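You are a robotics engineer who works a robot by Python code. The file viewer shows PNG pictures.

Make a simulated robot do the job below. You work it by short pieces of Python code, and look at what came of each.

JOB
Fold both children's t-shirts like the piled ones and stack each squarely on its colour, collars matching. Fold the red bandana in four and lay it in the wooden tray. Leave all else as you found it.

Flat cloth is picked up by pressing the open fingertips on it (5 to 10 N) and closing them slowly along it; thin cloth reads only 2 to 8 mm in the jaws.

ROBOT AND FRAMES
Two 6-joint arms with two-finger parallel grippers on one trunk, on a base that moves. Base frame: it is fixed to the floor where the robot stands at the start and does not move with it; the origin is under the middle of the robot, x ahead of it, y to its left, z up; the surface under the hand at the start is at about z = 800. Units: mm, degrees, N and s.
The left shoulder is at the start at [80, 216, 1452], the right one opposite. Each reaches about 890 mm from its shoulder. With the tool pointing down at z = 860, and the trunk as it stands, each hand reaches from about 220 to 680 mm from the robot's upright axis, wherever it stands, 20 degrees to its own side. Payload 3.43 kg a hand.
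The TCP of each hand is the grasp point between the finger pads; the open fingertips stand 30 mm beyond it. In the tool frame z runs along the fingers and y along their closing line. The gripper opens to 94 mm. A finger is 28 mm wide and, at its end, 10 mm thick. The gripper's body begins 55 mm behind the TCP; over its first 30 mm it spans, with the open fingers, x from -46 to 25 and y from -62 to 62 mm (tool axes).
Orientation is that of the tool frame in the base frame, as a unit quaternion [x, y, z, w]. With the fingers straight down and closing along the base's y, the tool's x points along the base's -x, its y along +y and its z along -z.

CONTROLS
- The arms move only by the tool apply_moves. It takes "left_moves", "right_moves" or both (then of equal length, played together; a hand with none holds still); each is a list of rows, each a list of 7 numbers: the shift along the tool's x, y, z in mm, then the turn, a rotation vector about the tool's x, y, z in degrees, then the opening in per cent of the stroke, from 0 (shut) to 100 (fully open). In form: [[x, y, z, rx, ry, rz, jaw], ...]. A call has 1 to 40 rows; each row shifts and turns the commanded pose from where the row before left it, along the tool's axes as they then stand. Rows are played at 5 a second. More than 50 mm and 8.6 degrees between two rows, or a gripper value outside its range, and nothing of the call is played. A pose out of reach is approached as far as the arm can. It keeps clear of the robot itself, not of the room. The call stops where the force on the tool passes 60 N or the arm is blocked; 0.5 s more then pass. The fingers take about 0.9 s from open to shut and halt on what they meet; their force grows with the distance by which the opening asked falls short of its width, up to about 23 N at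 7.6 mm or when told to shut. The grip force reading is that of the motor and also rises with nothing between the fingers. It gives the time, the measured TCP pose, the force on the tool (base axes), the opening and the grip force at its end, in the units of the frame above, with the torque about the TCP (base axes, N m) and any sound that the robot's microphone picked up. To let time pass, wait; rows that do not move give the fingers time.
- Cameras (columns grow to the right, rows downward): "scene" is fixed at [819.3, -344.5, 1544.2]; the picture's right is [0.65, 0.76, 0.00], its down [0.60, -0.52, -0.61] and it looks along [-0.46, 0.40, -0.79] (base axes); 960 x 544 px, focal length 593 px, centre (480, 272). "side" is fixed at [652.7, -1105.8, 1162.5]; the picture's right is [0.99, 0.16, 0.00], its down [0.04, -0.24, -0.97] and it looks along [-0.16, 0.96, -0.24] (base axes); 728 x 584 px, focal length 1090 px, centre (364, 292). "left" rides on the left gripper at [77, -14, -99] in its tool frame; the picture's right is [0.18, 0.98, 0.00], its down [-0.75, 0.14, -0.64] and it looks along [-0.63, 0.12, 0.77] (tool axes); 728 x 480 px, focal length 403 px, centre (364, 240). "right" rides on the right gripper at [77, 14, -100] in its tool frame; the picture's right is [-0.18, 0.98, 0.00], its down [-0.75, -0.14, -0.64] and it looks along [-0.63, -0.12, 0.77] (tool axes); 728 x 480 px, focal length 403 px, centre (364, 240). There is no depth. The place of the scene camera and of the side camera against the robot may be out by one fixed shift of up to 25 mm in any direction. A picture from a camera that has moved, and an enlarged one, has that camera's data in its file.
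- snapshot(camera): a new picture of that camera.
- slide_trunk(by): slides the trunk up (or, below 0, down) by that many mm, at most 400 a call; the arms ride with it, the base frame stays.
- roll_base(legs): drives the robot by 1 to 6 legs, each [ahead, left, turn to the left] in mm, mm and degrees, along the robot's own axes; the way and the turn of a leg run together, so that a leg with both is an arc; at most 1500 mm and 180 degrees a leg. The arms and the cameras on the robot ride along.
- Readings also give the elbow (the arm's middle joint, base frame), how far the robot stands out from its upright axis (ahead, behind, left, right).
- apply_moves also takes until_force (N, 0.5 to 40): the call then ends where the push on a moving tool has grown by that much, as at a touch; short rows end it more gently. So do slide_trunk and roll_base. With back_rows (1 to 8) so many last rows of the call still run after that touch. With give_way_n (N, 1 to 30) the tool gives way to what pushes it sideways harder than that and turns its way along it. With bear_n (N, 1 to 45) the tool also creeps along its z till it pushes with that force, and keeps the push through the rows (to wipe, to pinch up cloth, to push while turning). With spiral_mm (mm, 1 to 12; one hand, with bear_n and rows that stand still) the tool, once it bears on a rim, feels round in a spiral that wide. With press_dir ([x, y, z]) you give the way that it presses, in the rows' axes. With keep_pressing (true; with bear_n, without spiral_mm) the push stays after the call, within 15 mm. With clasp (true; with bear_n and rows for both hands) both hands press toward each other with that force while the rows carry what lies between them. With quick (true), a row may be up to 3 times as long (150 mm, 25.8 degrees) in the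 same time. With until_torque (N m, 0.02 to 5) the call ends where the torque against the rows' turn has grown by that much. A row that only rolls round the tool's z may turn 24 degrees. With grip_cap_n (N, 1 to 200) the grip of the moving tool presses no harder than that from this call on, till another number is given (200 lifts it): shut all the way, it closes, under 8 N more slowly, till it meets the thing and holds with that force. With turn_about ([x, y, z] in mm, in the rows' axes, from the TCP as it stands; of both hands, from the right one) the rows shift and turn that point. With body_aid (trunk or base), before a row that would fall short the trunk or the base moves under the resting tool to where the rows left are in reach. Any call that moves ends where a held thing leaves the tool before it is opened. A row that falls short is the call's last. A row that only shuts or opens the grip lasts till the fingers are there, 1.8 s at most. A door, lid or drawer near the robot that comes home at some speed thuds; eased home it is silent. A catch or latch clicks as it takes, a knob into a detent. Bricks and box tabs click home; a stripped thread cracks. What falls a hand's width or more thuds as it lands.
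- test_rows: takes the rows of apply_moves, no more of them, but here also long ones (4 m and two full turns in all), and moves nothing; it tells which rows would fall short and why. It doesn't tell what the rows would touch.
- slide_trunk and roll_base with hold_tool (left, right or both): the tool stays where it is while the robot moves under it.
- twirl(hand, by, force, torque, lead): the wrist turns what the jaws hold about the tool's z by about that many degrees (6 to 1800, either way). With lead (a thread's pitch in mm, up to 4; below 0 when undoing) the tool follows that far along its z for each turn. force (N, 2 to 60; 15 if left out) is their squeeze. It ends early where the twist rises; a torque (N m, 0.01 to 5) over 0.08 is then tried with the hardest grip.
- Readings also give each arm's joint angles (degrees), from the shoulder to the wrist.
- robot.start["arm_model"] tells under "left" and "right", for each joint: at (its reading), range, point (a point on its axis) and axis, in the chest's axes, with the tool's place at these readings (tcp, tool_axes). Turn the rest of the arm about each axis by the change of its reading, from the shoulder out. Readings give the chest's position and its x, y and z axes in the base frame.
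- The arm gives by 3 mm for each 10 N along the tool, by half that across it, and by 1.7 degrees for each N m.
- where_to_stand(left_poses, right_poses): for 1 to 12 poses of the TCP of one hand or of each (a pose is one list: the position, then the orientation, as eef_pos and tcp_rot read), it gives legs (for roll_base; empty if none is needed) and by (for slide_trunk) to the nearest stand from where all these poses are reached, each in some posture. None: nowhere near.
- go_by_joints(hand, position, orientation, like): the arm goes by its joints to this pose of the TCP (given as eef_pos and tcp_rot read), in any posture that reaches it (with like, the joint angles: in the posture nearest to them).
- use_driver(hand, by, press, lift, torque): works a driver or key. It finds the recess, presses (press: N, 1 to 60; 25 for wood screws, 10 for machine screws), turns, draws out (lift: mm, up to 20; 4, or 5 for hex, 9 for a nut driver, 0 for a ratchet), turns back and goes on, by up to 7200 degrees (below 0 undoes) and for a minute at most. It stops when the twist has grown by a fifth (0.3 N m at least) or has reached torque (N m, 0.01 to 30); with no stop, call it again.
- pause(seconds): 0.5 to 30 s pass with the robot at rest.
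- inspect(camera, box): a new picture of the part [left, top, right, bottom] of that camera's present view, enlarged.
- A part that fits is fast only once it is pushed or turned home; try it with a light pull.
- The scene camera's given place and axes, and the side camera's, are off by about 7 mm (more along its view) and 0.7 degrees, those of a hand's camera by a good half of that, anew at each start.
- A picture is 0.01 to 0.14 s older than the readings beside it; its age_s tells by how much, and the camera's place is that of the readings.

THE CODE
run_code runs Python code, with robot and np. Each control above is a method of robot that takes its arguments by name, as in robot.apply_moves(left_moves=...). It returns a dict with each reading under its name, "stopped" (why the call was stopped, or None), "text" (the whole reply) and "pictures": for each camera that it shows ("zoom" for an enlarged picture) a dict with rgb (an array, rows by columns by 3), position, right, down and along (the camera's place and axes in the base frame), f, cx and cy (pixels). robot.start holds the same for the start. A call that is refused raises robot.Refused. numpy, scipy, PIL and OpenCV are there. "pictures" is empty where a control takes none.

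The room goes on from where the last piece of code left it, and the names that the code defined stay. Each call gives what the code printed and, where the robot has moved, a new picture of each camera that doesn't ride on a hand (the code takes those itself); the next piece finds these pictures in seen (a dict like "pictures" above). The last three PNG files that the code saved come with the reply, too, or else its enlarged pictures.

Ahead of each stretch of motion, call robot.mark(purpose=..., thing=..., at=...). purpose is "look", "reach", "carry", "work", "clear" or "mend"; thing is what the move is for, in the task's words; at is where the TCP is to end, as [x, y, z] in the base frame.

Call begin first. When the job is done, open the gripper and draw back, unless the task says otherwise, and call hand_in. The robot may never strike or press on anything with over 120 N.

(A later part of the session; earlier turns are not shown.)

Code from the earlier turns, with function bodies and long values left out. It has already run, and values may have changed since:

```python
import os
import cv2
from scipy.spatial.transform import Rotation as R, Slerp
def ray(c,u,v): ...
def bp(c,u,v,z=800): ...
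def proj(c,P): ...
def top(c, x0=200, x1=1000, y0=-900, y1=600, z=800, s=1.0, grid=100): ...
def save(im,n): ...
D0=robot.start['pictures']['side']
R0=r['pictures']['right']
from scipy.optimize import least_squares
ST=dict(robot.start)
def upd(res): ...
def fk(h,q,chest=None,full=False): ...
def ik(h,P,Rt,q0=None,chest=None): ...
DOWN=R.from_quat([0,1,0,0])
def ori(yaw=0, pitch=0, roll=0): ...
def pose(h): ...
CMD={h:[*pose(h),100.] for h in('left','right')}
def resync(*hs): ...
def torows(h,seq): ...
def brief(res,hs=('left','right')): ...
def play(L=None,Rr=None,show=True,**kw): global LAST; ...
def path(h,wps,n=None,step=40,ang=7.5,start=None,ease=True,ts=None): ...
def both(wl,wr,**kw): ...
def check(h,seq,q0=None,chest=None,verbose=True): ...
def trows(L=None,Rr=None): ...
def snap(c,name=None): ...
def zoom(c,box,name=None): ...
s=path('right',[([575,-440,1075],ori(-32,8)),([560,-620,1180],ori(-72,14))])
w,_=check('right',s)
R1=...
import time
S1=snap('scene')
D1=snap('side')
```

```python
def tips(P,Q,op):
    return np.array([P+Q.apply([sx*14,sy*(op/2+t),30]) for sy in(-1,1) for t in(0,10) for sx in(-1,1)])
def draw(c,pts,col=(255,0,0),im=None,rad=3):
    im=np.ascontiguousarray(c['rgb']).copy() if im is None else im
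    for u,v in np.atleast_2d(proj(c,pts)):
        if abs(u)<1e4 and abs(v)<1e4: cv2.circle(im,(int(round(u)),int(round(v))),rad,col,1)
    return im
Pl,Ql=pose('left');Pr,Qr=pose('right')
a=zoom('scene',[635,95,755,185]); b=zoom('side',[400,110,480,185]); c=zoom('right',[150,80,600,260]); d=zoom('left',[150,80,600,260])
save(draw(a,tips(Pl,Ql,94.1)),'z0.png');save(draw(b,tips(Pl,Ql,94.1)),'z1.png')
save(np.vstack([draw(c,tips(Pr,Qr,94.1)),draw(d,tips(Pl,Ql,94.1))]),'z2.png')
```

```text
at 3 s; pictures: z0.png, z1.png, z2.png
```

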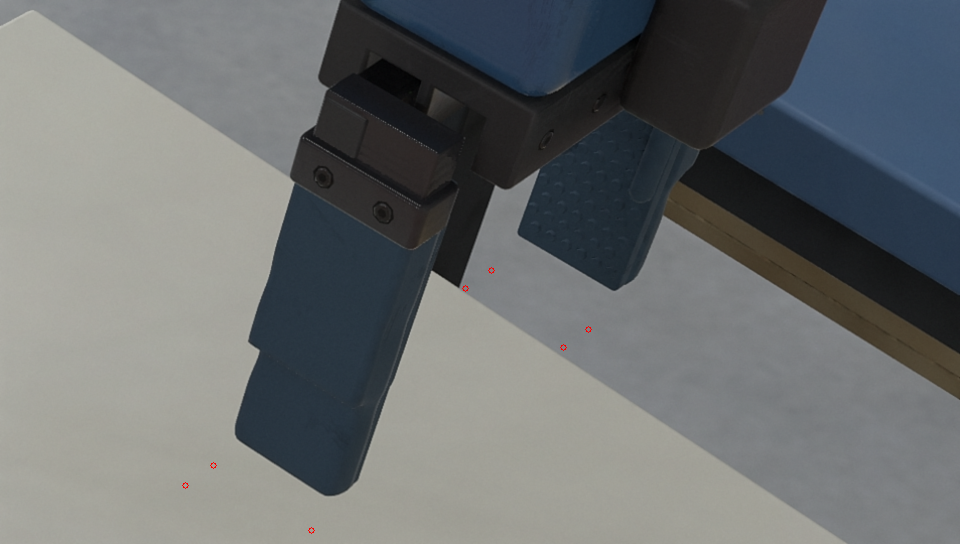

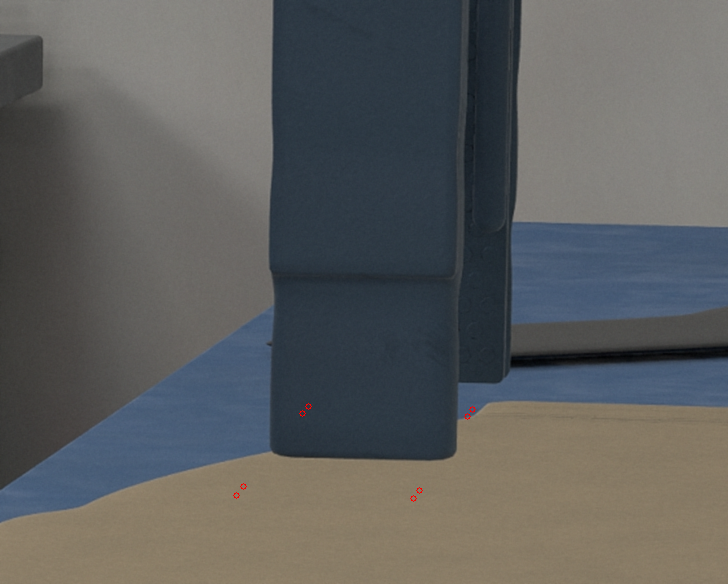

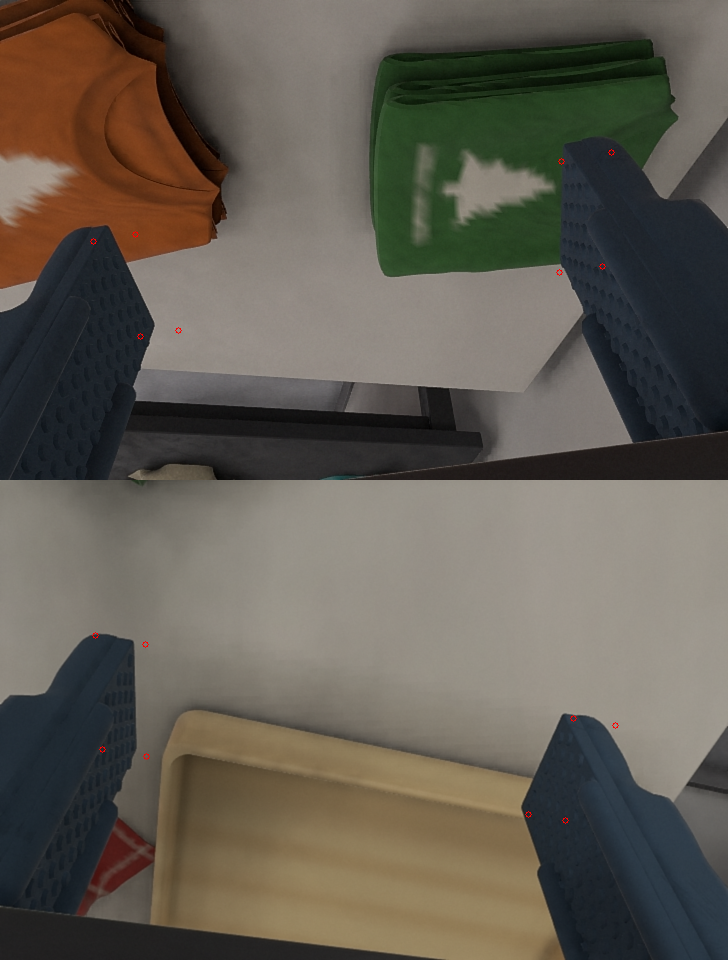

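```python
ZA,ZB,ZC,ZD=a,b,c,d
def feat(im):
    f=im.astype(np.float32); return cv2.GaussianBlur((f[...,0]-f[...,2])/(f.sum(-1)+30),(0,0),1.0)
def patch(c,x,y,hw,z=802,s=2): return top(c,x-hw,x+hw,y-hw,y+hw,z=z,s=s,grid=0)
def match(cref,c,x,y,hw=16,sr=26,z=802,x2=None,y2=None):
    x2=x if x2 is None else x2; y2=y if y2 is None else y2
    t=feat(patch(cref,x,y,hw,z)); I=feat(patch(c,x2,y2,hw+sr,z))
    m=cv2.matchTemplate(I,t,cv2.TM_CCOEFF_NORMED); _,sc,_,loc=cv2.minMaxLoc(m)
    return np.array([x2+sr-loc[1]/2,y2+sr-loc[0]/2,z]),sc
OBS=[] # (camname, camdict, toolpose or None, uv, landmark id or fixed xyz)
LM={}
def addlm(name,x,y,ref,others):
    LM[name]=np.array([x,y,802.])
    OBS.append((ref[0],ref[1],ref[2],proj(ref[1],LM[name]),name))
    for o in others:
        p,sc=match(ref[1],o[1],x,y); print(name,o[0],p,round(sc,2))
        if sc>.85: OBS.append((o[0],o[1],o[2],proj(o[1],p),name))
cS=('scene',S1,None);cD=('side',D1,None);cR0=('right',R0,(np.array(robot.start['right_eef_pos']),R.from_quat(robot.start['right_tcp_rot'])))
addlm('treetip',558,-156,cS,[cD]); addlm('treeR',594,-233,cS,[cD,cR0]); addlm('treeL',514,-230,cS,[cD])
addlm('neckN',505,-52,cS,[cD]); addlm('neckF',622,-57,cS,[cD,cR0]); addlm('slvN',268,-155,cS,[cD]); addlm('slvN2',325,-262,cS,[cD]); addlm('pitN',368,-252,cS,[cD])
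addlm('slvF2',768,-293,cR0,[cD]); addlm('pitF',733,-284,cR0,[cD])
save(top(S1,200,900,-650,50,z=802,s=1.5),'t.png')
```

```text
treetip side [ 559. -145.  802.] 1.0
treeR side [ 594.5 -222.5  802. ] 1.0
treeR right [ 585.5 -241.   802. ] 1.0
treeL side [ 514.  -218.5  802. ] 0.99
neckN side [507. -45. 802.] 0.99
neckF side [623.  -51.5 802. ] 0.99
neckF right [612.5 -67.5 802. ] 0.99
slvN side [ 266.5 -140.   802. ] 0.99
slvN2 side [ 324.  -250.5  802. ] 0.99
pitN side [ 366. -244.  802.] 0.97
slvF2 side [ 779. -279.  802.] 0.97
pitF side [ 745.  -272.5  802. ] 0.98
at 3 s; pictures: t.png
```

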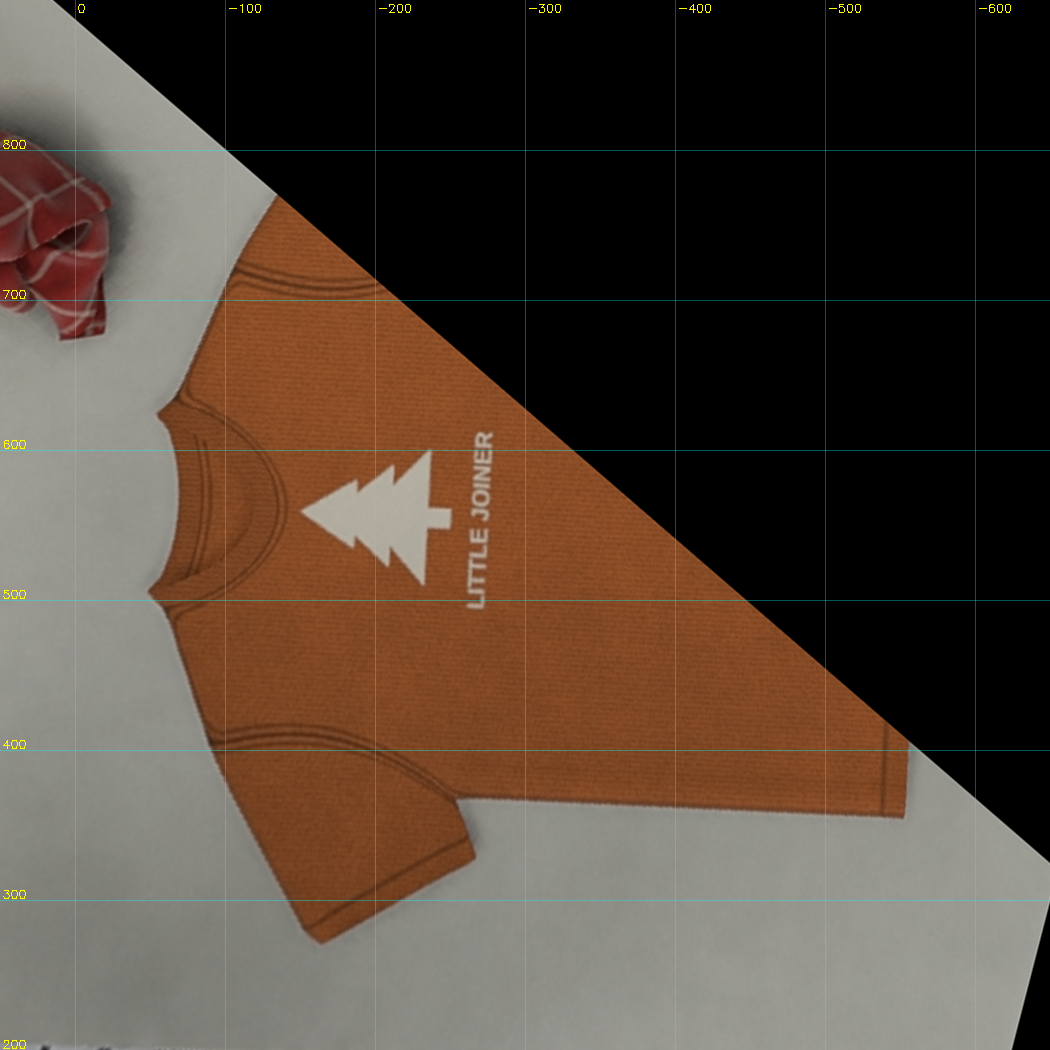

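```python
def tp(P,Q,x,y): return P+Q.apply([x,y,30])
for (x,y),uv in zip([(14,-47),(-14,-47),(14,47),(-14,47)],[(107,226),(154,325),(564,145),(561,266)]): OBS.append(('right',ZC,None,np.array(uv),tp(Pr,Qr,x,y)))
for (x,y),uv in zip([(14,-47),(-14,-47),(14,47),(-14,47)],[(133,160),(135,275),(564,233),(521,328)]): OBS.append(('left',ZD,None,np.array(uv),tp(Pl,Ql,x,y)))
for (x,y),uv in zip([(14,47),(-14,47)],[(518,236),(615,291)]): OBS.append(('scene',ZA,None,np.array(uv),tp(Pl,Ql,x,y)))
for (x,y),uv in zip([(14,-57),(-14,-57)],[(271,457),(456,461)]): OBS.append(('side',ZB,None,np.array(uv),tp(Pl,Ql,x,y)))
for (x,y),uv in zip([(14,-57),(-14,-57)],[(392,242),(432,243)]): OBS.append(('side',D0,None,np.array(uv),tp(*cR0[2],x,y)))
LM['tc']=np.array([225,550,800.]); OBS.append(('scene',S1,None,np.array([621,97]),'tc')); OBS.append(('side',D1,None,np.array([273,255]),'tc'))
CAL={k:np.zeros(6) for k in('scene','side','left','right')}
def cor(c,name,cal=None):
    d=(cal or CAL)[name]; M=np.array([c['right'],c['down'],c['along']]).T
    M2=M@R.from_rotvec(np.radians(d[:3])).as_matrix(); o=dict(c)
    o['position']=np.array(c['position'])+M@d[3:]; o['right'],o['down'],o['along']=M2.T; o['raw']=c; o['name']=name
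    return o
def solve(zprior=(800,4)):
    names=list(CAL); lm=list(LM)
    def un(x):
        cal={n:x[6*i:6*i+6] for i,n in enumerate(names)}; zt=x[24]
        L={n:np.r_[x[25+2*i:27+2*i],zt+LM[n][2]-800] for i,n in enumerate(lm)}
        return cal,zt,L
    def f(x):
        cal,zt,L=un(x); r=[]
        for n,c,_,uv,X in OBS:
            X=L[X] if isinstance(X,str) else X; cc=cor(c,n,cal)
            dist=(X-cc['position'])@cc['along']
            r+=list((proj(cc,X)-uv)*dist/c['f']/1.0)
        for n in names:
            s=np.array([.6]*3+[10]*3) if n in('scene','side') else np.array([.4]*3+[3]*3)
            r+=list(cal[n]/s)
        r.append((zt-zprior[0])/zprior[1])
        return np.array(r)
    x0=np.r_[np.zeros(24),800,np.concatenate([LM[n][:2] for n in lm])]
    s=least_squares(f,x0); cal,zt,L=un(s.x)
    print('rms',np.sqrt(np.mean(s.fun**2)).round(2),'zt',zt.round(1),'max',np.abs(s.fun).max().round(1))
    for n in names: CAL[n]=cal[n]; print(n,cal[n].round(2))
    return L
LL=solve()
def snap(c,name=None):
    p=robot.snapshot(camera=c)['pictures'][c]
    if name: save(p['rgb'],name)
    return cor(p,c)
def zoom(c,box,name=None):
    p=robot.inspect(camera=c,box=[int(b) for b in box])['pictures']['zoom']
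    if name: save(p['rgb'],name)
    return cor(p,c)
a=top(cor(S1,'scene'),200,900,-650,50,z=802,s=1.4); b=top(cor(R0,'right'),200,900,-650,50,z=802,s=1.4)
m=(a.sum(-1)<150)[...,None]
save(np.where(m,b,a),'t.png')
save(top(cor(R1,'right'),150,900,-1100,-650,z=850,s=1.4,grid=50),'t2.png')
```

```text
rms 0.54 zt 799.4 max 2.5
scene [-0.27 -0.2   0.29 -4.34  3.68 13.56]
side [ 0.13 -0.06 -0.32 -3.81  9.42  5.42]
left [-0.05  0.07  0.17  1.85  0.62  0.74]
right [-0.4   0.08  0.15  2.42 -0.22  7.59]
at 3 s; pictures: t.png, t2.png
```

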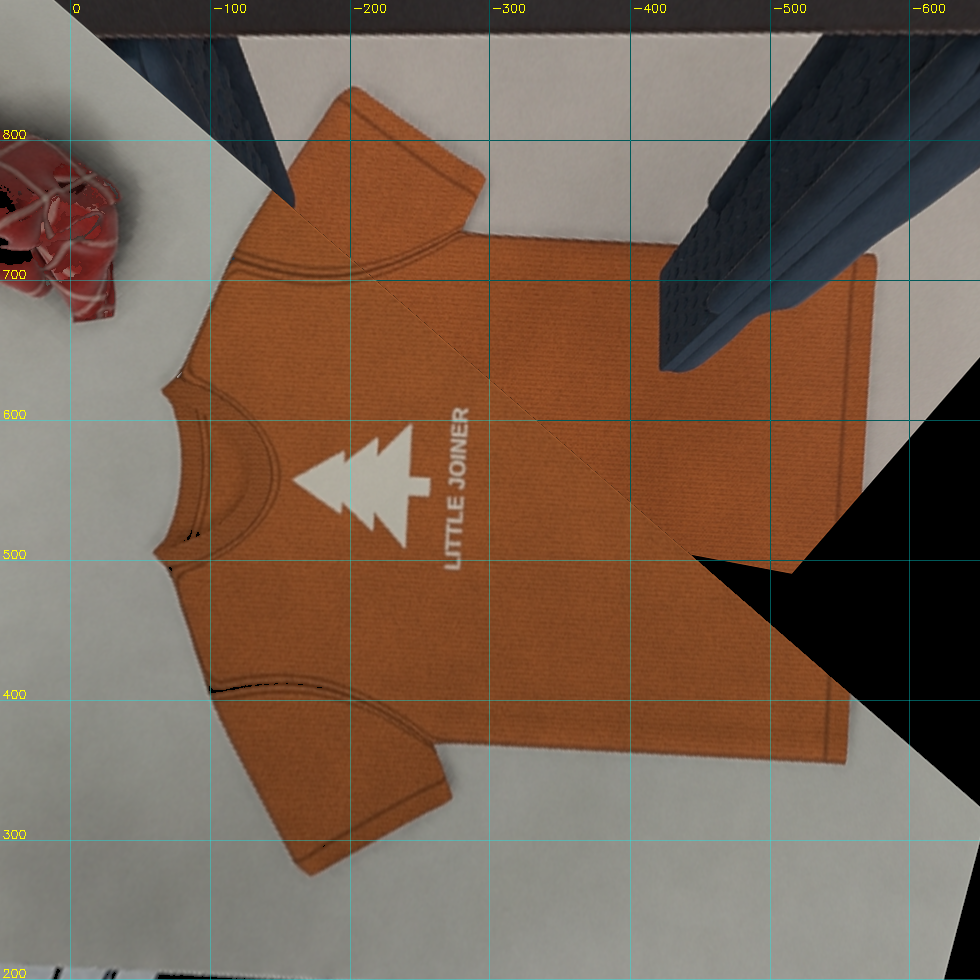

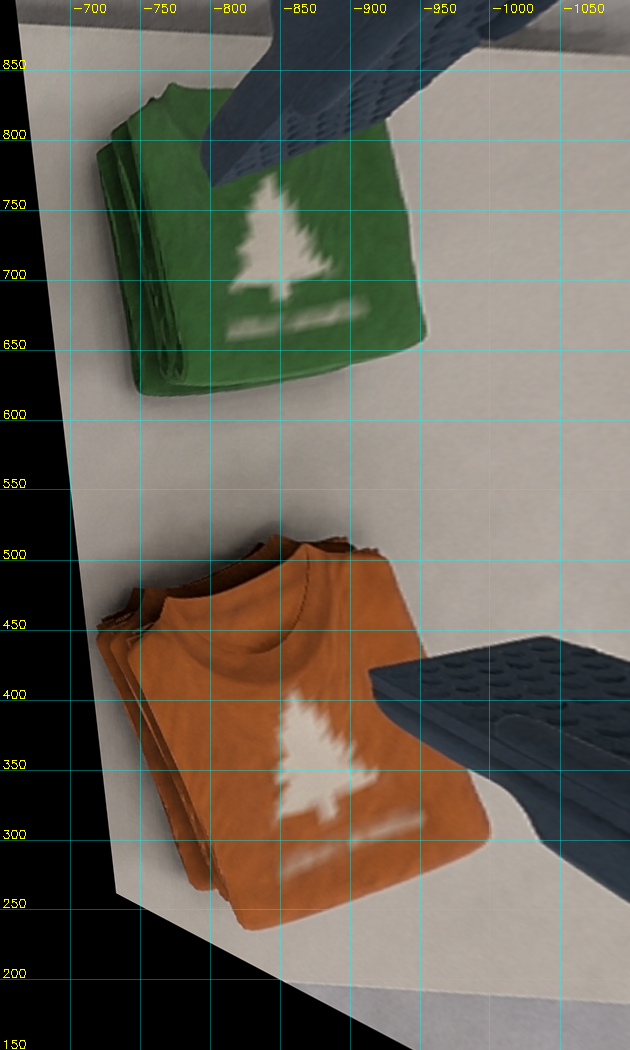

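```python
def chest_at(x,y,hd,z): return (np.array([x,y,z],float),R.from_euler('z',hd,degrees=True).as_matrix())
O=np.array([563.5,-63]); an=np.radians(-3.1); eu=np.array([np.cos(an),np.sin(an)]); ev=np.array([np.sin(an),-np.cos(an)])
def uv(u,v,z): return np.r_[O+eu*u+ev*v,z]
def lean(Q,deg,az=0):
    # lean the fingers by deg toward azimuth az (base)
    ax=np.array([np.sin(np.radians(az)),-np.cos(np.radians(az)),0]); return R.from_rotvec(ax*np.radians(deg))*Q
def tcp_from_tip(T,Q): return np.array(T,float)-30*Q.apply([0,0,1])
print(lean(DOWN,30).apply([0,0,1]))
ch=chest_at(-10,-280,-3,1272)
QL,QR=ori(-93),ori(87)
for h,Q,v in(('left',QL,42),('right',QR,487)):
    q=[0,30,0,70,0,-100,90 if h=='left' else -90]
    q[6]=min([90,-90],key=lambda a:ik(h,uv(98,v,830),Q,q[:6]+[a],ch)[1])
    for T,pt in [(uv(98,v,800),0),(uv(110,v,950),15),(uv(150,v,1100),32),(uv(200,v-75,1190),40),(uv(100,v-75,1100),40),(uv(-50,v-75,950),40),(uv(-200,v-75,820),40)]:
        Qq=lean(Q,pt,-3); q,e=ik(h,tcp_from_tip(T,Qq),Qq,q,ch); print(h,T.round(),q.round(),round(e,1),fk(h,q,ch,True)[2][3].round())
Sc=cor(S1,'scene')
for u,v in[(285,200),(358,200),(215,20),(322,20)]:
    d=ray(Sc,u,v); print((Sc['position']+d*(0-Sc['position'][1])/d[1]).round())
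```

```text
[ 0.5        0.        -0.8660254]
left [ 659. -110.  800.] [  -1.   40.    0.   60.    0. -100.  -89.] 0.0 [ 341.  -87. 1018.]
left [ 671. -111.  950.] [  -1.   39.    0.   89.   -0. -112.  -89.] 0.0 [ 336.  -88. 1013.]
left [ 711. -113. 1100.] [  -1.   48.    0.   97.   -1. -113.  -89.] 0.0 [ 376.  -91. 1060.]
left [ 765.  -41. 1190.] [   7.   60.    0.   87.    5. -108.  -94.] 0.0 [ 412.  -47. 1123.]
left [ 665.  -35. 1100.] [   8.   39.    0.  114.    6. -113.  -94.] 0.0 [ 337.  -44. 1014.]
left [515. -27. 950.] [  13.    3.    0.  137.    8. -100.  -98.] 0.0 [134. -60. 912.]
left [366. -19. 820.] [  26.  -34.    0.  139.   18.  -70. -117.] 0.0 [ -75. -136.  950.]
right [ 635. -555.  800.] [   2.   40.    0.   60.    0. -100.  -92.] 0.0 [ 317. -524. 1017.]
right [ 647. -555.  950.] [   3.   39.    0.   89.    1. -112.  -92.] 0.0 [ 313. -525. 1013.]
right [ 687. -557. 1100.] [   3.   48.    0.   97.    2. -113.  -92.] 0.0 [ 352. -530. 1059.]
right [ 741. -485. 1190.] [  -5.   60.    0.   88.   -4. -108.  -87.] 0.0 [ 390. -486. 1121.]
right [ 641. -480. 1100.] [  -7.   39.    0.  114.   -5. -113.  -87.] 0.0 [ 314. -483. 1013.]
right [ 491. -472.  950.] [ -10.    2.    0.  138.   -7. -100.  -83.] 0.0 [ 109. -493.  911.]
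right [ 342. -464.  820.] [-21. -35.   0. 140. -15. -68. -68.] 0.0 [-110. -555.  954.]
[-411.    0.  362.]
[ 54.   0. 718.]
[-424.    0.  879.]
[  77.    0. 1091.]
at 3 s; pictures: none, as the robot has not moved
```

```python
def roll(legs,**kw):
    res=upd(robot.roll_base(legs=legs,**kw)); resync(); print(res['stopped'],ST['robot x, y, heading'],ST['chest position']); return res
def trunk(by,**kw):
    res=upd(robot.slide_trunk(by=by,**kw)); resync(); print(res['stopped'],ST['chest position'],ST['left_eef_pos'],ST['right_eef_pos']); return res
def J(mm): return mm/94.1*100
t0=time.time()
robot.mark(purpose="reach",thing="orange t-shirt, far fold line",at=[float(x) for x in uv(98,42,870)])
roll([[-10,-277,-3]])
sl,sr=both([(uv(98,42,1050),QL,J(50))],[([600,-720,1090],ori(-25,6),J(80)),(uv(98,487,1050),QR,J(50))])
print(check('left',sl)[0],check('right',sr)[0]); trows(sl,sr); print(time.time()-t0)
```

```text
None [-18.7, -270.8, -3.1] [-15.6, -272.7, 1451.6]
left n 22 worst 0.0 min [  -2.   18.    0.   63.   -0. -114.  -88.] max [   8.   42.    0.   97.    0. -105.  -10.] maxstep 4.0
right n 22 worst 0.0 min [   3.   39.    0.   63.   -8. -111.  -93.] max [  37.   48.    0.   76.    1. -105.   29.] maxstep 7.5
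4.8556025576533306e-12 4.765047495610463e-13
every row is in reach
1.564408540725708
at 5 s; pictures: scene, side
```

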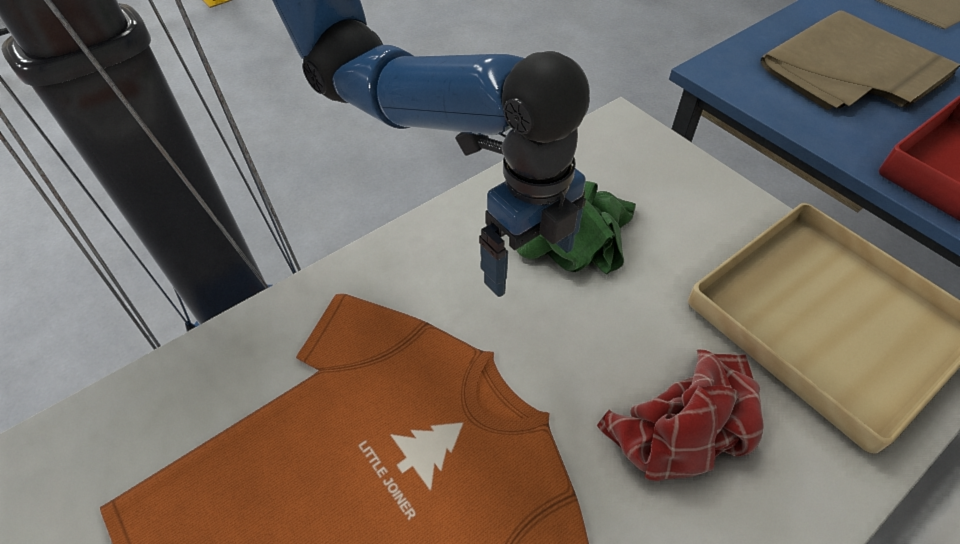

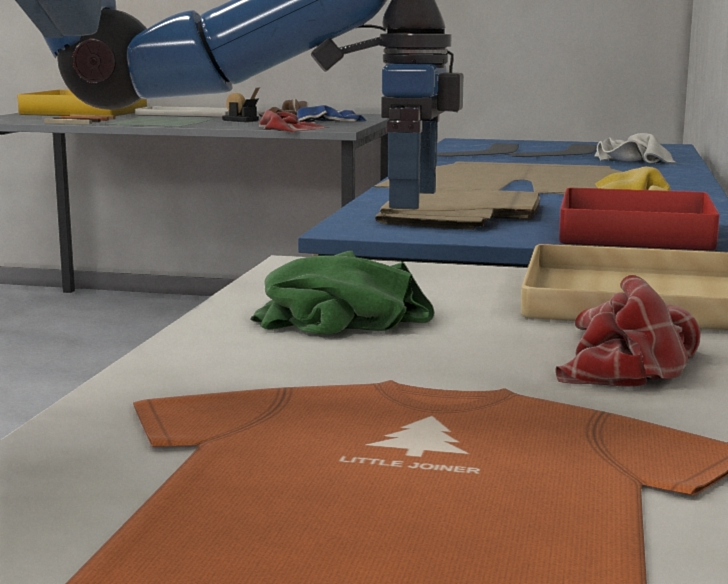

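```python
t0=time.time()
play(sl,sr)
Lh=snap('left');Rh=snap('right')
trunk(-180)
L2=snap('left','l.png');R2=snap('right','r.png')
save(np.vstack([draw(L2,[uv(98,42,802),uv(59,0,802),uv(98,23,802)]),draw(R2,[uv(98,487,802),uv(182,503,802),uv(98,503,802)])]),'h.png')
print(time.time()-t0)
```

```text
t 10.1 stopped: None
  left [ 658.2 -112.9 1050.7] z-ax [ 0. -0. -1.] y-ax [ 1.   -0.06  0.  ] F [-0.3, -0.8, -0.7] open 50.9 grip 0.1 q [-1.8, 41.9, 0.0, 63.7, 0.0, -105.5, -88.5] err [-0.9 -2.7  0.7]
  right [ 634.3 -557.9 1049.6] z-ax [-0. -0. -1.] y-ax [-1.    0.05 -0.  ] F [-0.1, -0.1, -0.8] open 50.9 grip 0.1 q [3.2, 41.7, 0.0, 63.8, -0.2, -105.4, -93.1] err [-0.7 -3.3 -0.4]
None [-16.6, -275.6, 1271.7] [658.5, -112.3, 871.4] [634.0, -556.7, 870.2]
5.008178949356079
at 13 s; pictures: scene, side, l.png, r.png, h.png
```

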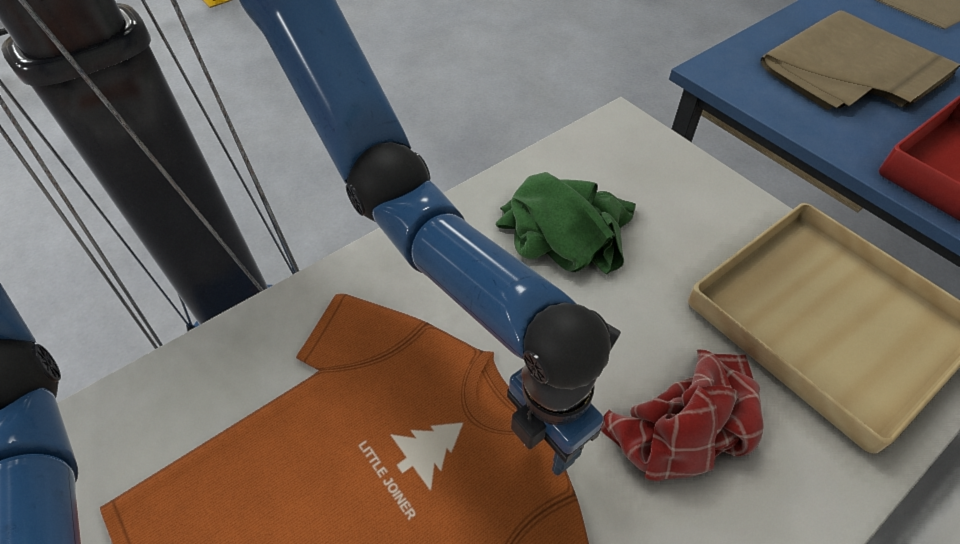

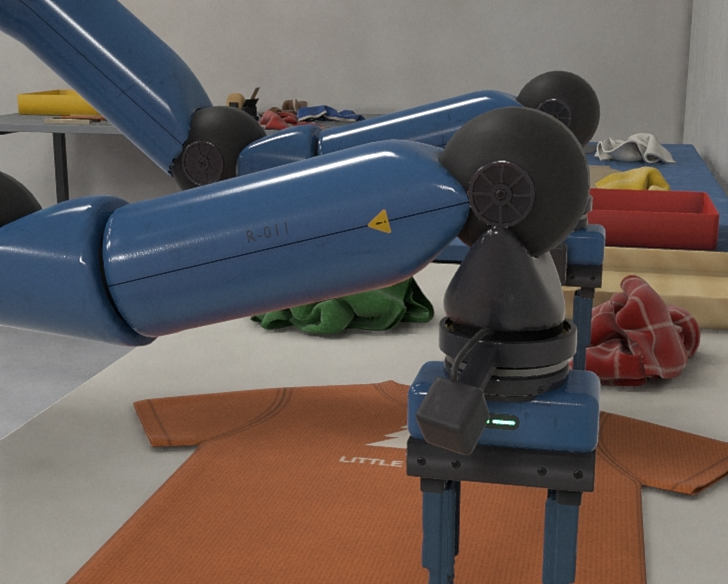

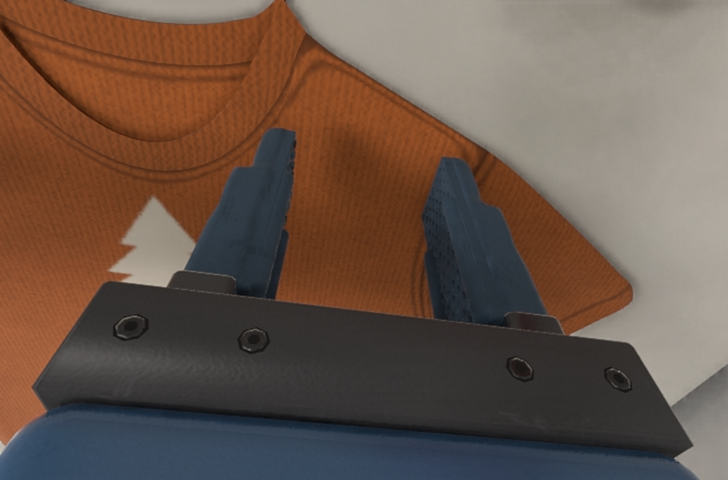

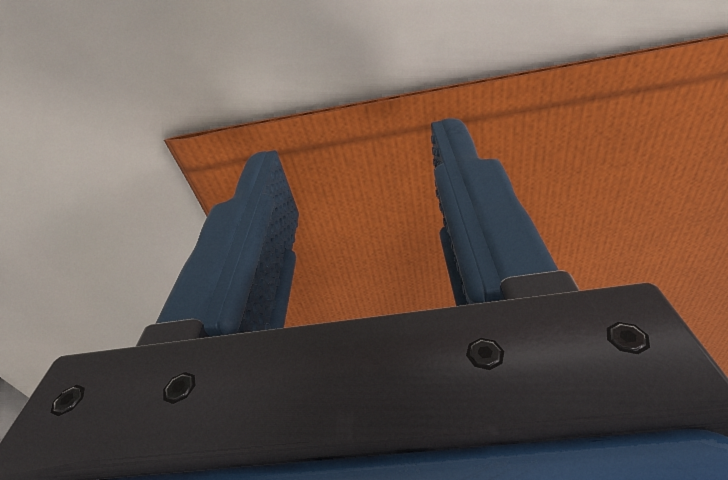

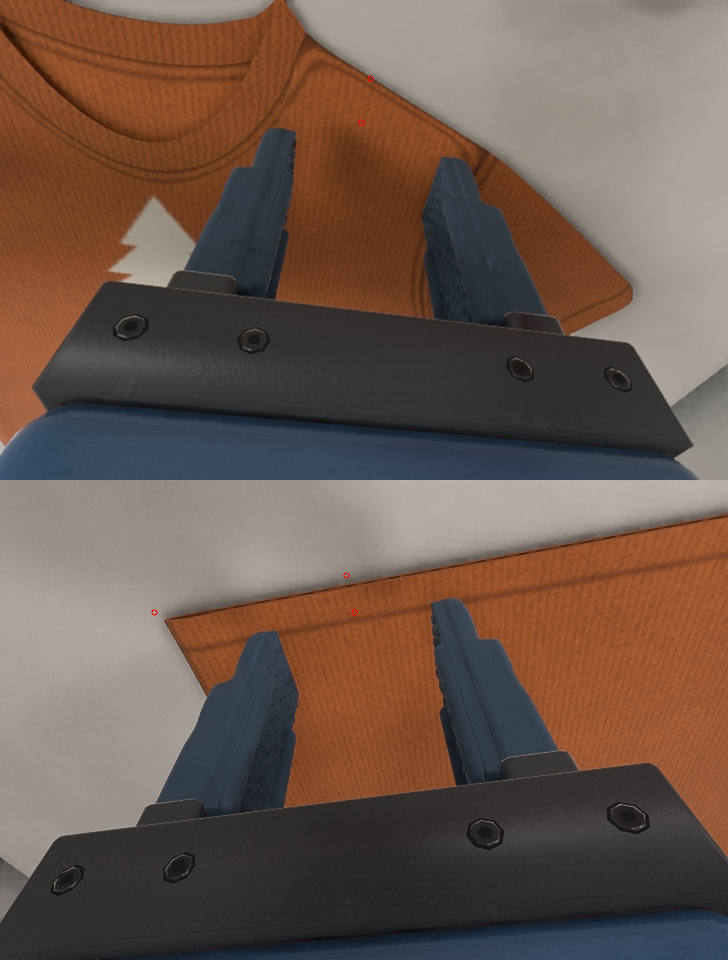

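```python
def pinch(hands,op,force=7,pre=5,post=2,stepmm=6,shift=None,**kw):
    js=[J(op)]*pre+[J(x) for x in np.arange(op-stepmm,13,-stepmm)]+[0]*(1+post)
    seq={h:[(CMD[h][0],CMD[h][1],j) for j in js] for h in hands}
    if shift is not None:
        for h in hands:
            if h in shift: seq[h]=[(CMD[h][0]+np.array(shift[h])*(1-j/J(op)),CMD[h][1],j) for j in js]
    res=play(seq.get('left'),seq.get('right'),bear_n=force,**kw); return res
def hands(name='h.png'):
    global Lc,Rc
    Lc=snap('left');Rc=snap('right'); save(np.vstack([Lc['rgb'],Rc['rgb']]),name)
t0=time.time()
play(*both([(uv(97,43,836),QL,J(50))],[(uv(97,484,836),QR,J(50))],step=15))
res=pinch(('left','right'),50,pre=6); print(res['text'])
hands(); print(time.time()-t0)
```

```text
t 14.5 stopped: None
  left [ 658.2 -111.8  835. ] z-ax [-0.  0. -1.] y-ax [ 1.   -0.05 -0.  ] F [0.6, 0.0, -0.5] open 49.9 grip 0.0 q [-1.8, 41.3, 0.0, 58.3, -0.1, -99.8, -88.0] err [ 0.2 -0.6 -1. ]
  right [ 634.9 -551.9  835.6] z-ax [ 0.  0. -1.] y-ax [-1.    0.05 -0.  ] F [-0.7, -0.7, -0.7] open 49.9 grip 0.1 q [2.8, 40.9, 0.0, 59.1, 0.2, -99.9, -92.5] err [ 0.7 -0.4 -0.4]
t 25.0 stopped: None
  left [ 657.  -111.6  833.3] z-ax [ 0.01 -0.   -1.  ] y-ax [ 1.   -0.05  0.01] F [-0.1, -0.4, 8.2] open 4.5 grip 23.3 q [-1.7, 40.9, 0.0, 58.4, 0.1, -99.2, -88.0] err [-1.  -0.4 -2.7]
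  right [ 634.4 -552.2  832.5] z-ax [ 0.    0.01 -1.  ] y-ax [-1.    0.05 -0.  ] F [-1.0, -0.1, 6.8] open 5.4 grip 4.5 q [2.8, 41.2, 0.0, 57.9, 0.4, -99.1, -92.6] err [ 0.2 -0.7 -3.5]
clock: 25.0
left_eef_pos: [657.0, -111.6, 833.3]
left_tcp_rot: [0.724, 0.69, 0.001, 0.003]
left_wrist_force: [-0.1, -0.4, 8.2]
left_mean force: [0.28, -0.27, 6.79]
left_ft_torque: [-0.22, 0.28, 0.03]
left_opening: 4.5
left_gripper_force: 23.3
left_joint angles: [-1.7, 40.9, 0.0, 58.4, 0.1, -99.2, -88.0]
left_elbow: [339.0, -86.0, 1022.0]
right_eef_pos: [634.4, -552.2, 832.5]
right_tcp_rot: [-0.688, 0.726, 0.002, 0.003]
right_wrist_force: [-1.0, -0.1, 6.8]
right_mean force: [-0.54, -0.45, 6.75]
right_ft_torque: [0.06, -0.18, 0.11]
right_opening: 5.4
right_gripper_force: 4.5
right_joint angles: [2.8, 41.2, 0.0, 57.9, 0.4, -99.1, -92.6]
right_elbow: [318.0, -522.0, 1023.0]
left joints allow a turn about the tool's z of: [80.0, -260.0]
right joints allow a turn about the tool's z of: [260.0, -80.0]
trunk travel left (down, up): [-603.0, 237.0]
robot x, y, heading: [-18.7, -271.2, -3.1]
stands out: [710.0, 340.0, 340.0, 360.0]
chest position: [-18.0, -275.6, 1271.7]
chest axes: [[0.9987, -0.0504, 0.0014], [0.0504, 0.9987, 0.0], [-0.0014, 0.0, 1.0]]
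53.07245707511902
at 25 s; pictures: scene, side, h.png
```

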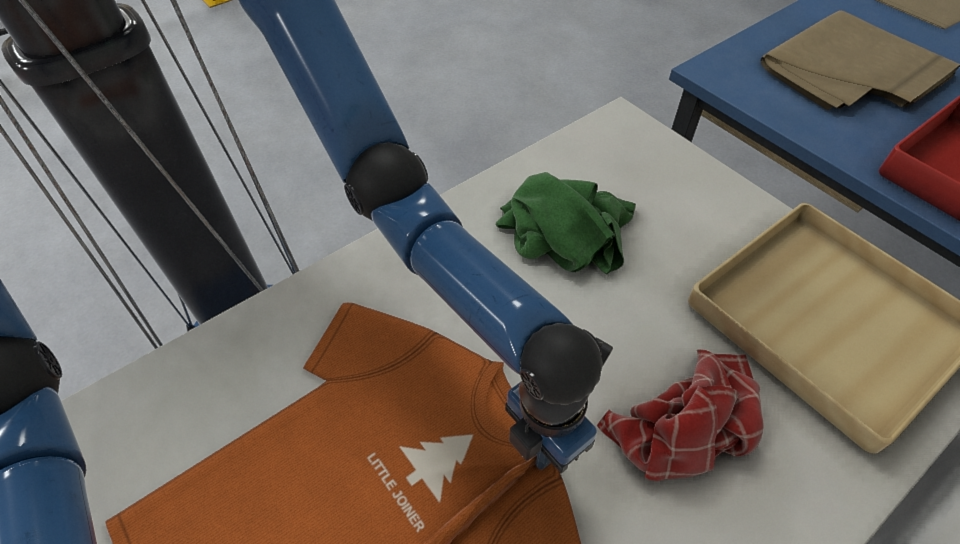

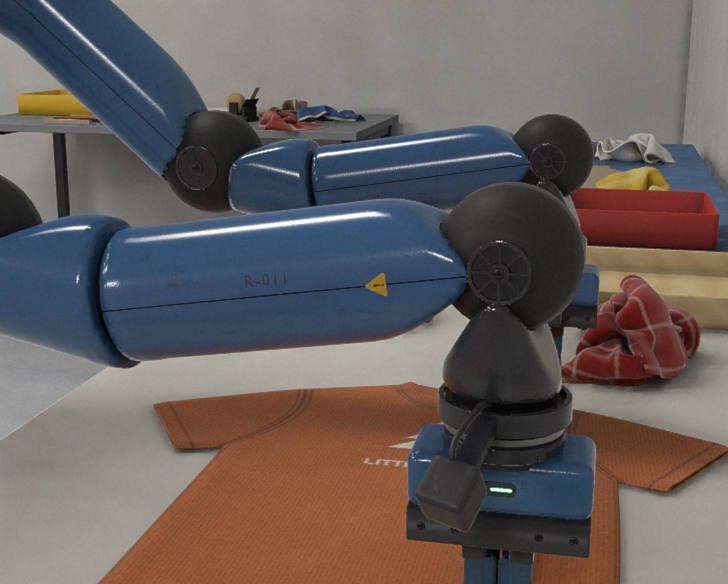

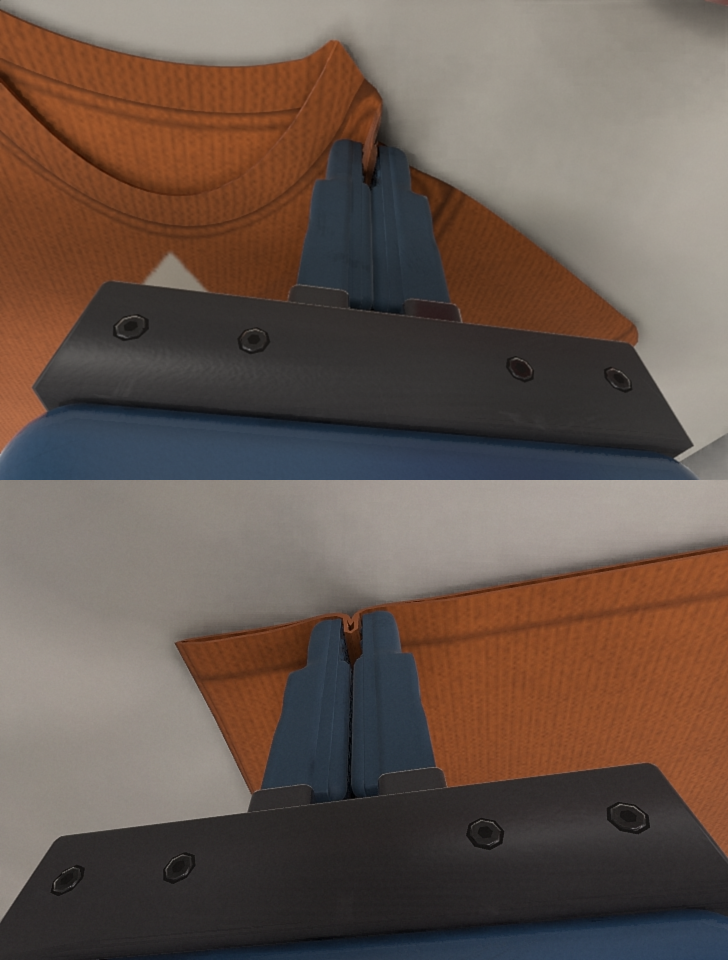

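```python
a=zoom('right',[290,100,410,180],'z0.png'); b=zoom('left',[310,70,450,200],'z1.png')
r_=robot.snapshot(camera='right'); print(r_.keys())
```

```text
dict_keys(['stopped', 'text', 'taken', 'pictures'])
at 25 s; pictures: z0.png, z1.png
```

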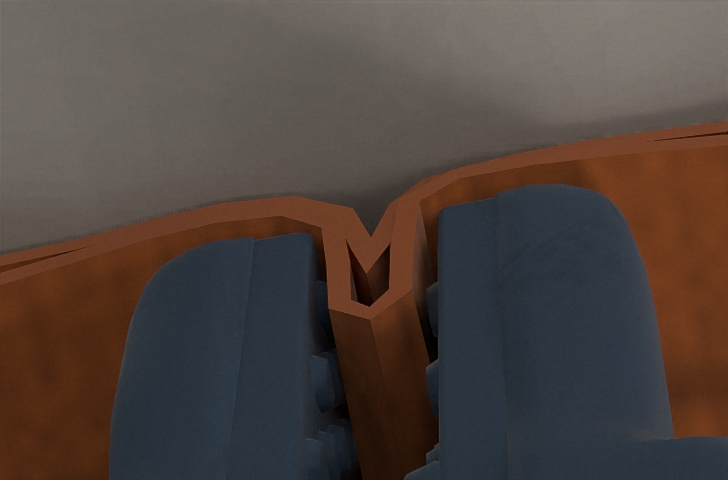

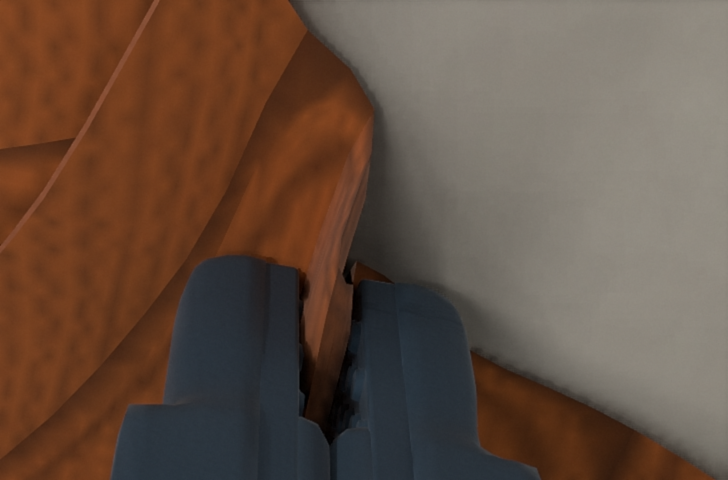

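```python
def tip(h): 
    p,q=pose(h); return p+30*q.apply([0,0,1])
def W(T,Q,j=None): return (tcp_from_tip(T,Q),Q,j)
t0=time.time()
robot.mark(purpose="work",thing="orange t-shirt: lift by the fold line and turn face down",at=[float(x) for x in uv(97,43,900)])
TL0,TR0=tip('left'),tip('right'); print(TL0,TR0)
sl,sr=both([W(TL0+[0,0,70],lean(QL,6,-3),0)],[W(TR0+[0,0,70],lean(QR,6,-3),0)],step=18)
play([tuple(CMD['left'])]+sl,[tuple(CMD['right'])]+sr)
hands(); a=zoom('right',[270,60,450,200],'z0.png'); print(time.time()-t0)
```

```text
[ 657.16759207 -111.68889458  803.30059983] [ 634.44809917 -551.98913131  802.50077966]
t 27.2 stopped: None
  left [ 654.8 -111.3  898.7] z-ax [ 0.09 -0.   -1.  ] y-ax [ 0.99 -0.06  0.09] F [-1.2, -0.7, -1.4] open 4.2 grip 22.8 q [-1.9, 38.9, 0.0, 74.2, -0.4, -107.7, -88.6] err [ 0.8  0.2 -4.4]
  right [ 631.7 -551.5  897.6] z-ax [ 0.1  -0.01 -1.  ] y-ax [-0.99  0.05 -0.1 ] F [-1.4, -0.4, -1.0] open 5.1 grip 3.8 q [2.8, 38.5, 0.0, 74.6, 0.3, -107.4, -92.8] err [ 0.4  0.3 -4.7]
14.032663345336914
at 27 s; pictures: scene, side, h.png, z0.png
```

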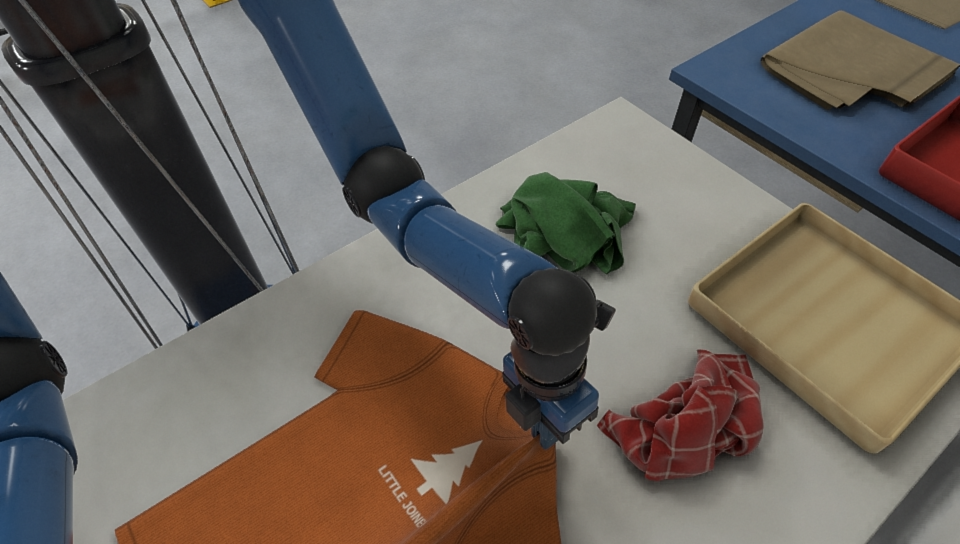

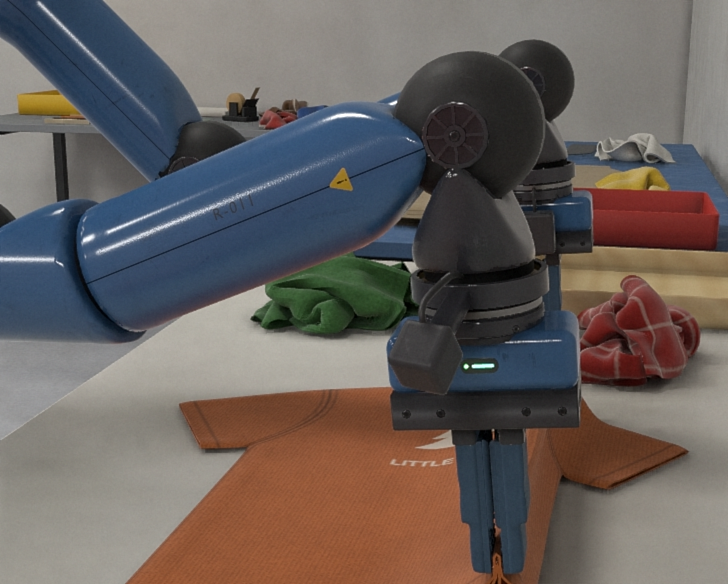

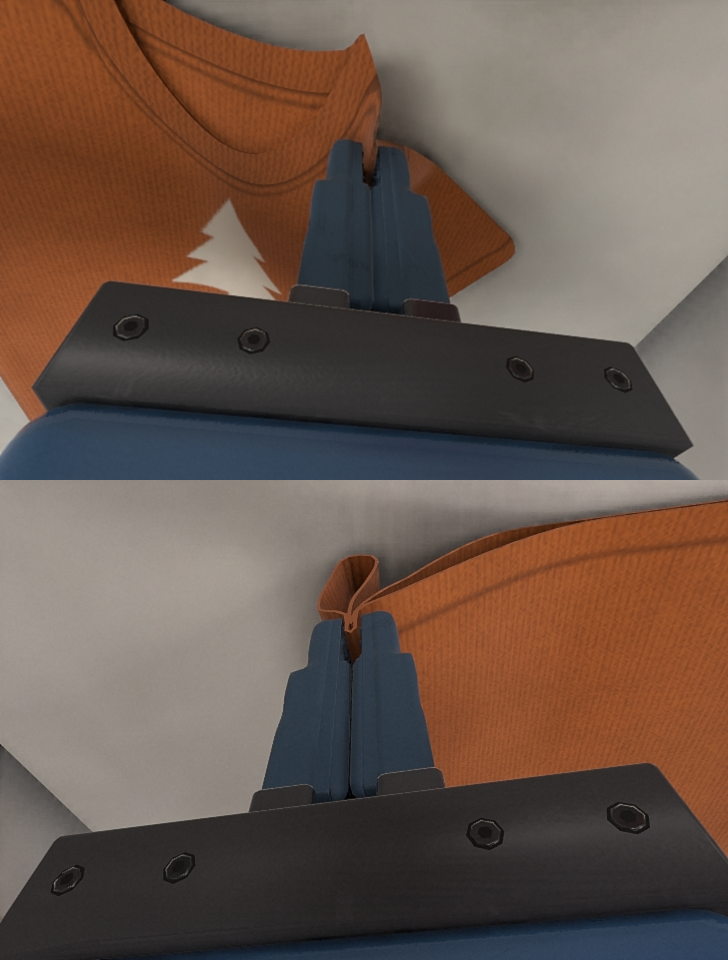

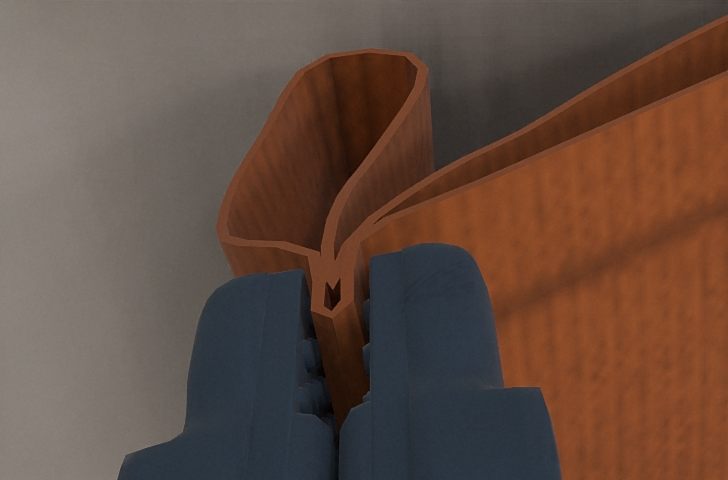

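```python
resync(); t0=time.time()
def LR(pts,vl=43,vr=484):
    wl=[W(uv(u,vl+dv,z),lean(QL,pt,-3),j) for u,dv,z,pt,j in pts]; wr=[W(uv(u,vr+dv,z),lean(QR,pt,-3),j) for u,dv,z,pt,j in pts]
    return wl,wr
sl,sr=both(*LR([(110,-15,970,22,0),(150,-40,1090,37,0),(200,-60,1195,46,0)]),step=28)
w1,_=check('left',sl);w2,_=check('right',sr)
if max(w1,w2)<1:
    robot.mark(purpose="work",thing="orange t-shirt: lift by the fold line and turn face down",at=[float(x) for x in sl[-1][0]])
    play(sl,sr); hands(); print(time.time()-t0)
```

```text
left n 13 worst 0.0 min [  -2.   37.    0.   77.   -0. -110.  -93.] max [   5.   57.    0.   99.    4. -103.  -89.] maxstep 6.3
right n 13 worst 0.0 min [  -4.   37.    0.   77.   -3. -110.  -93.] max [   3.   57.    0.  100.    1. -103.  -88.] maxstep 6.3
t 30.6 stopped: None
  left [ 741.6  -54.6 1215.6] z-ax [ 0.72 -0.04 -0.69] y-ax [ 0.69 -0.04  0.72] F [-0.4, -1.3, -2.3] open 3.8 grip 23.2 q [4.8, 56.9, 0.0, 92.1, 3.7, -102.8, -92.6] err [-1.   1.1 -0.2]
  right [ 718.2 -494.9 1216. ] z-ax [ 0.72 -0.04 -0.69] y-ax [-0.69  0.03 -0.72] F [-0.4, 1.2, -1.9] open 4.8 grip 2.9 q [-3.8, 56.8, 0.0, 92.5, -3.0, -103.2, -88.2] err [-0.5  1.2  0.2]
17.752185106277466
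at 31 s; pictures: scene, side, h.png
```

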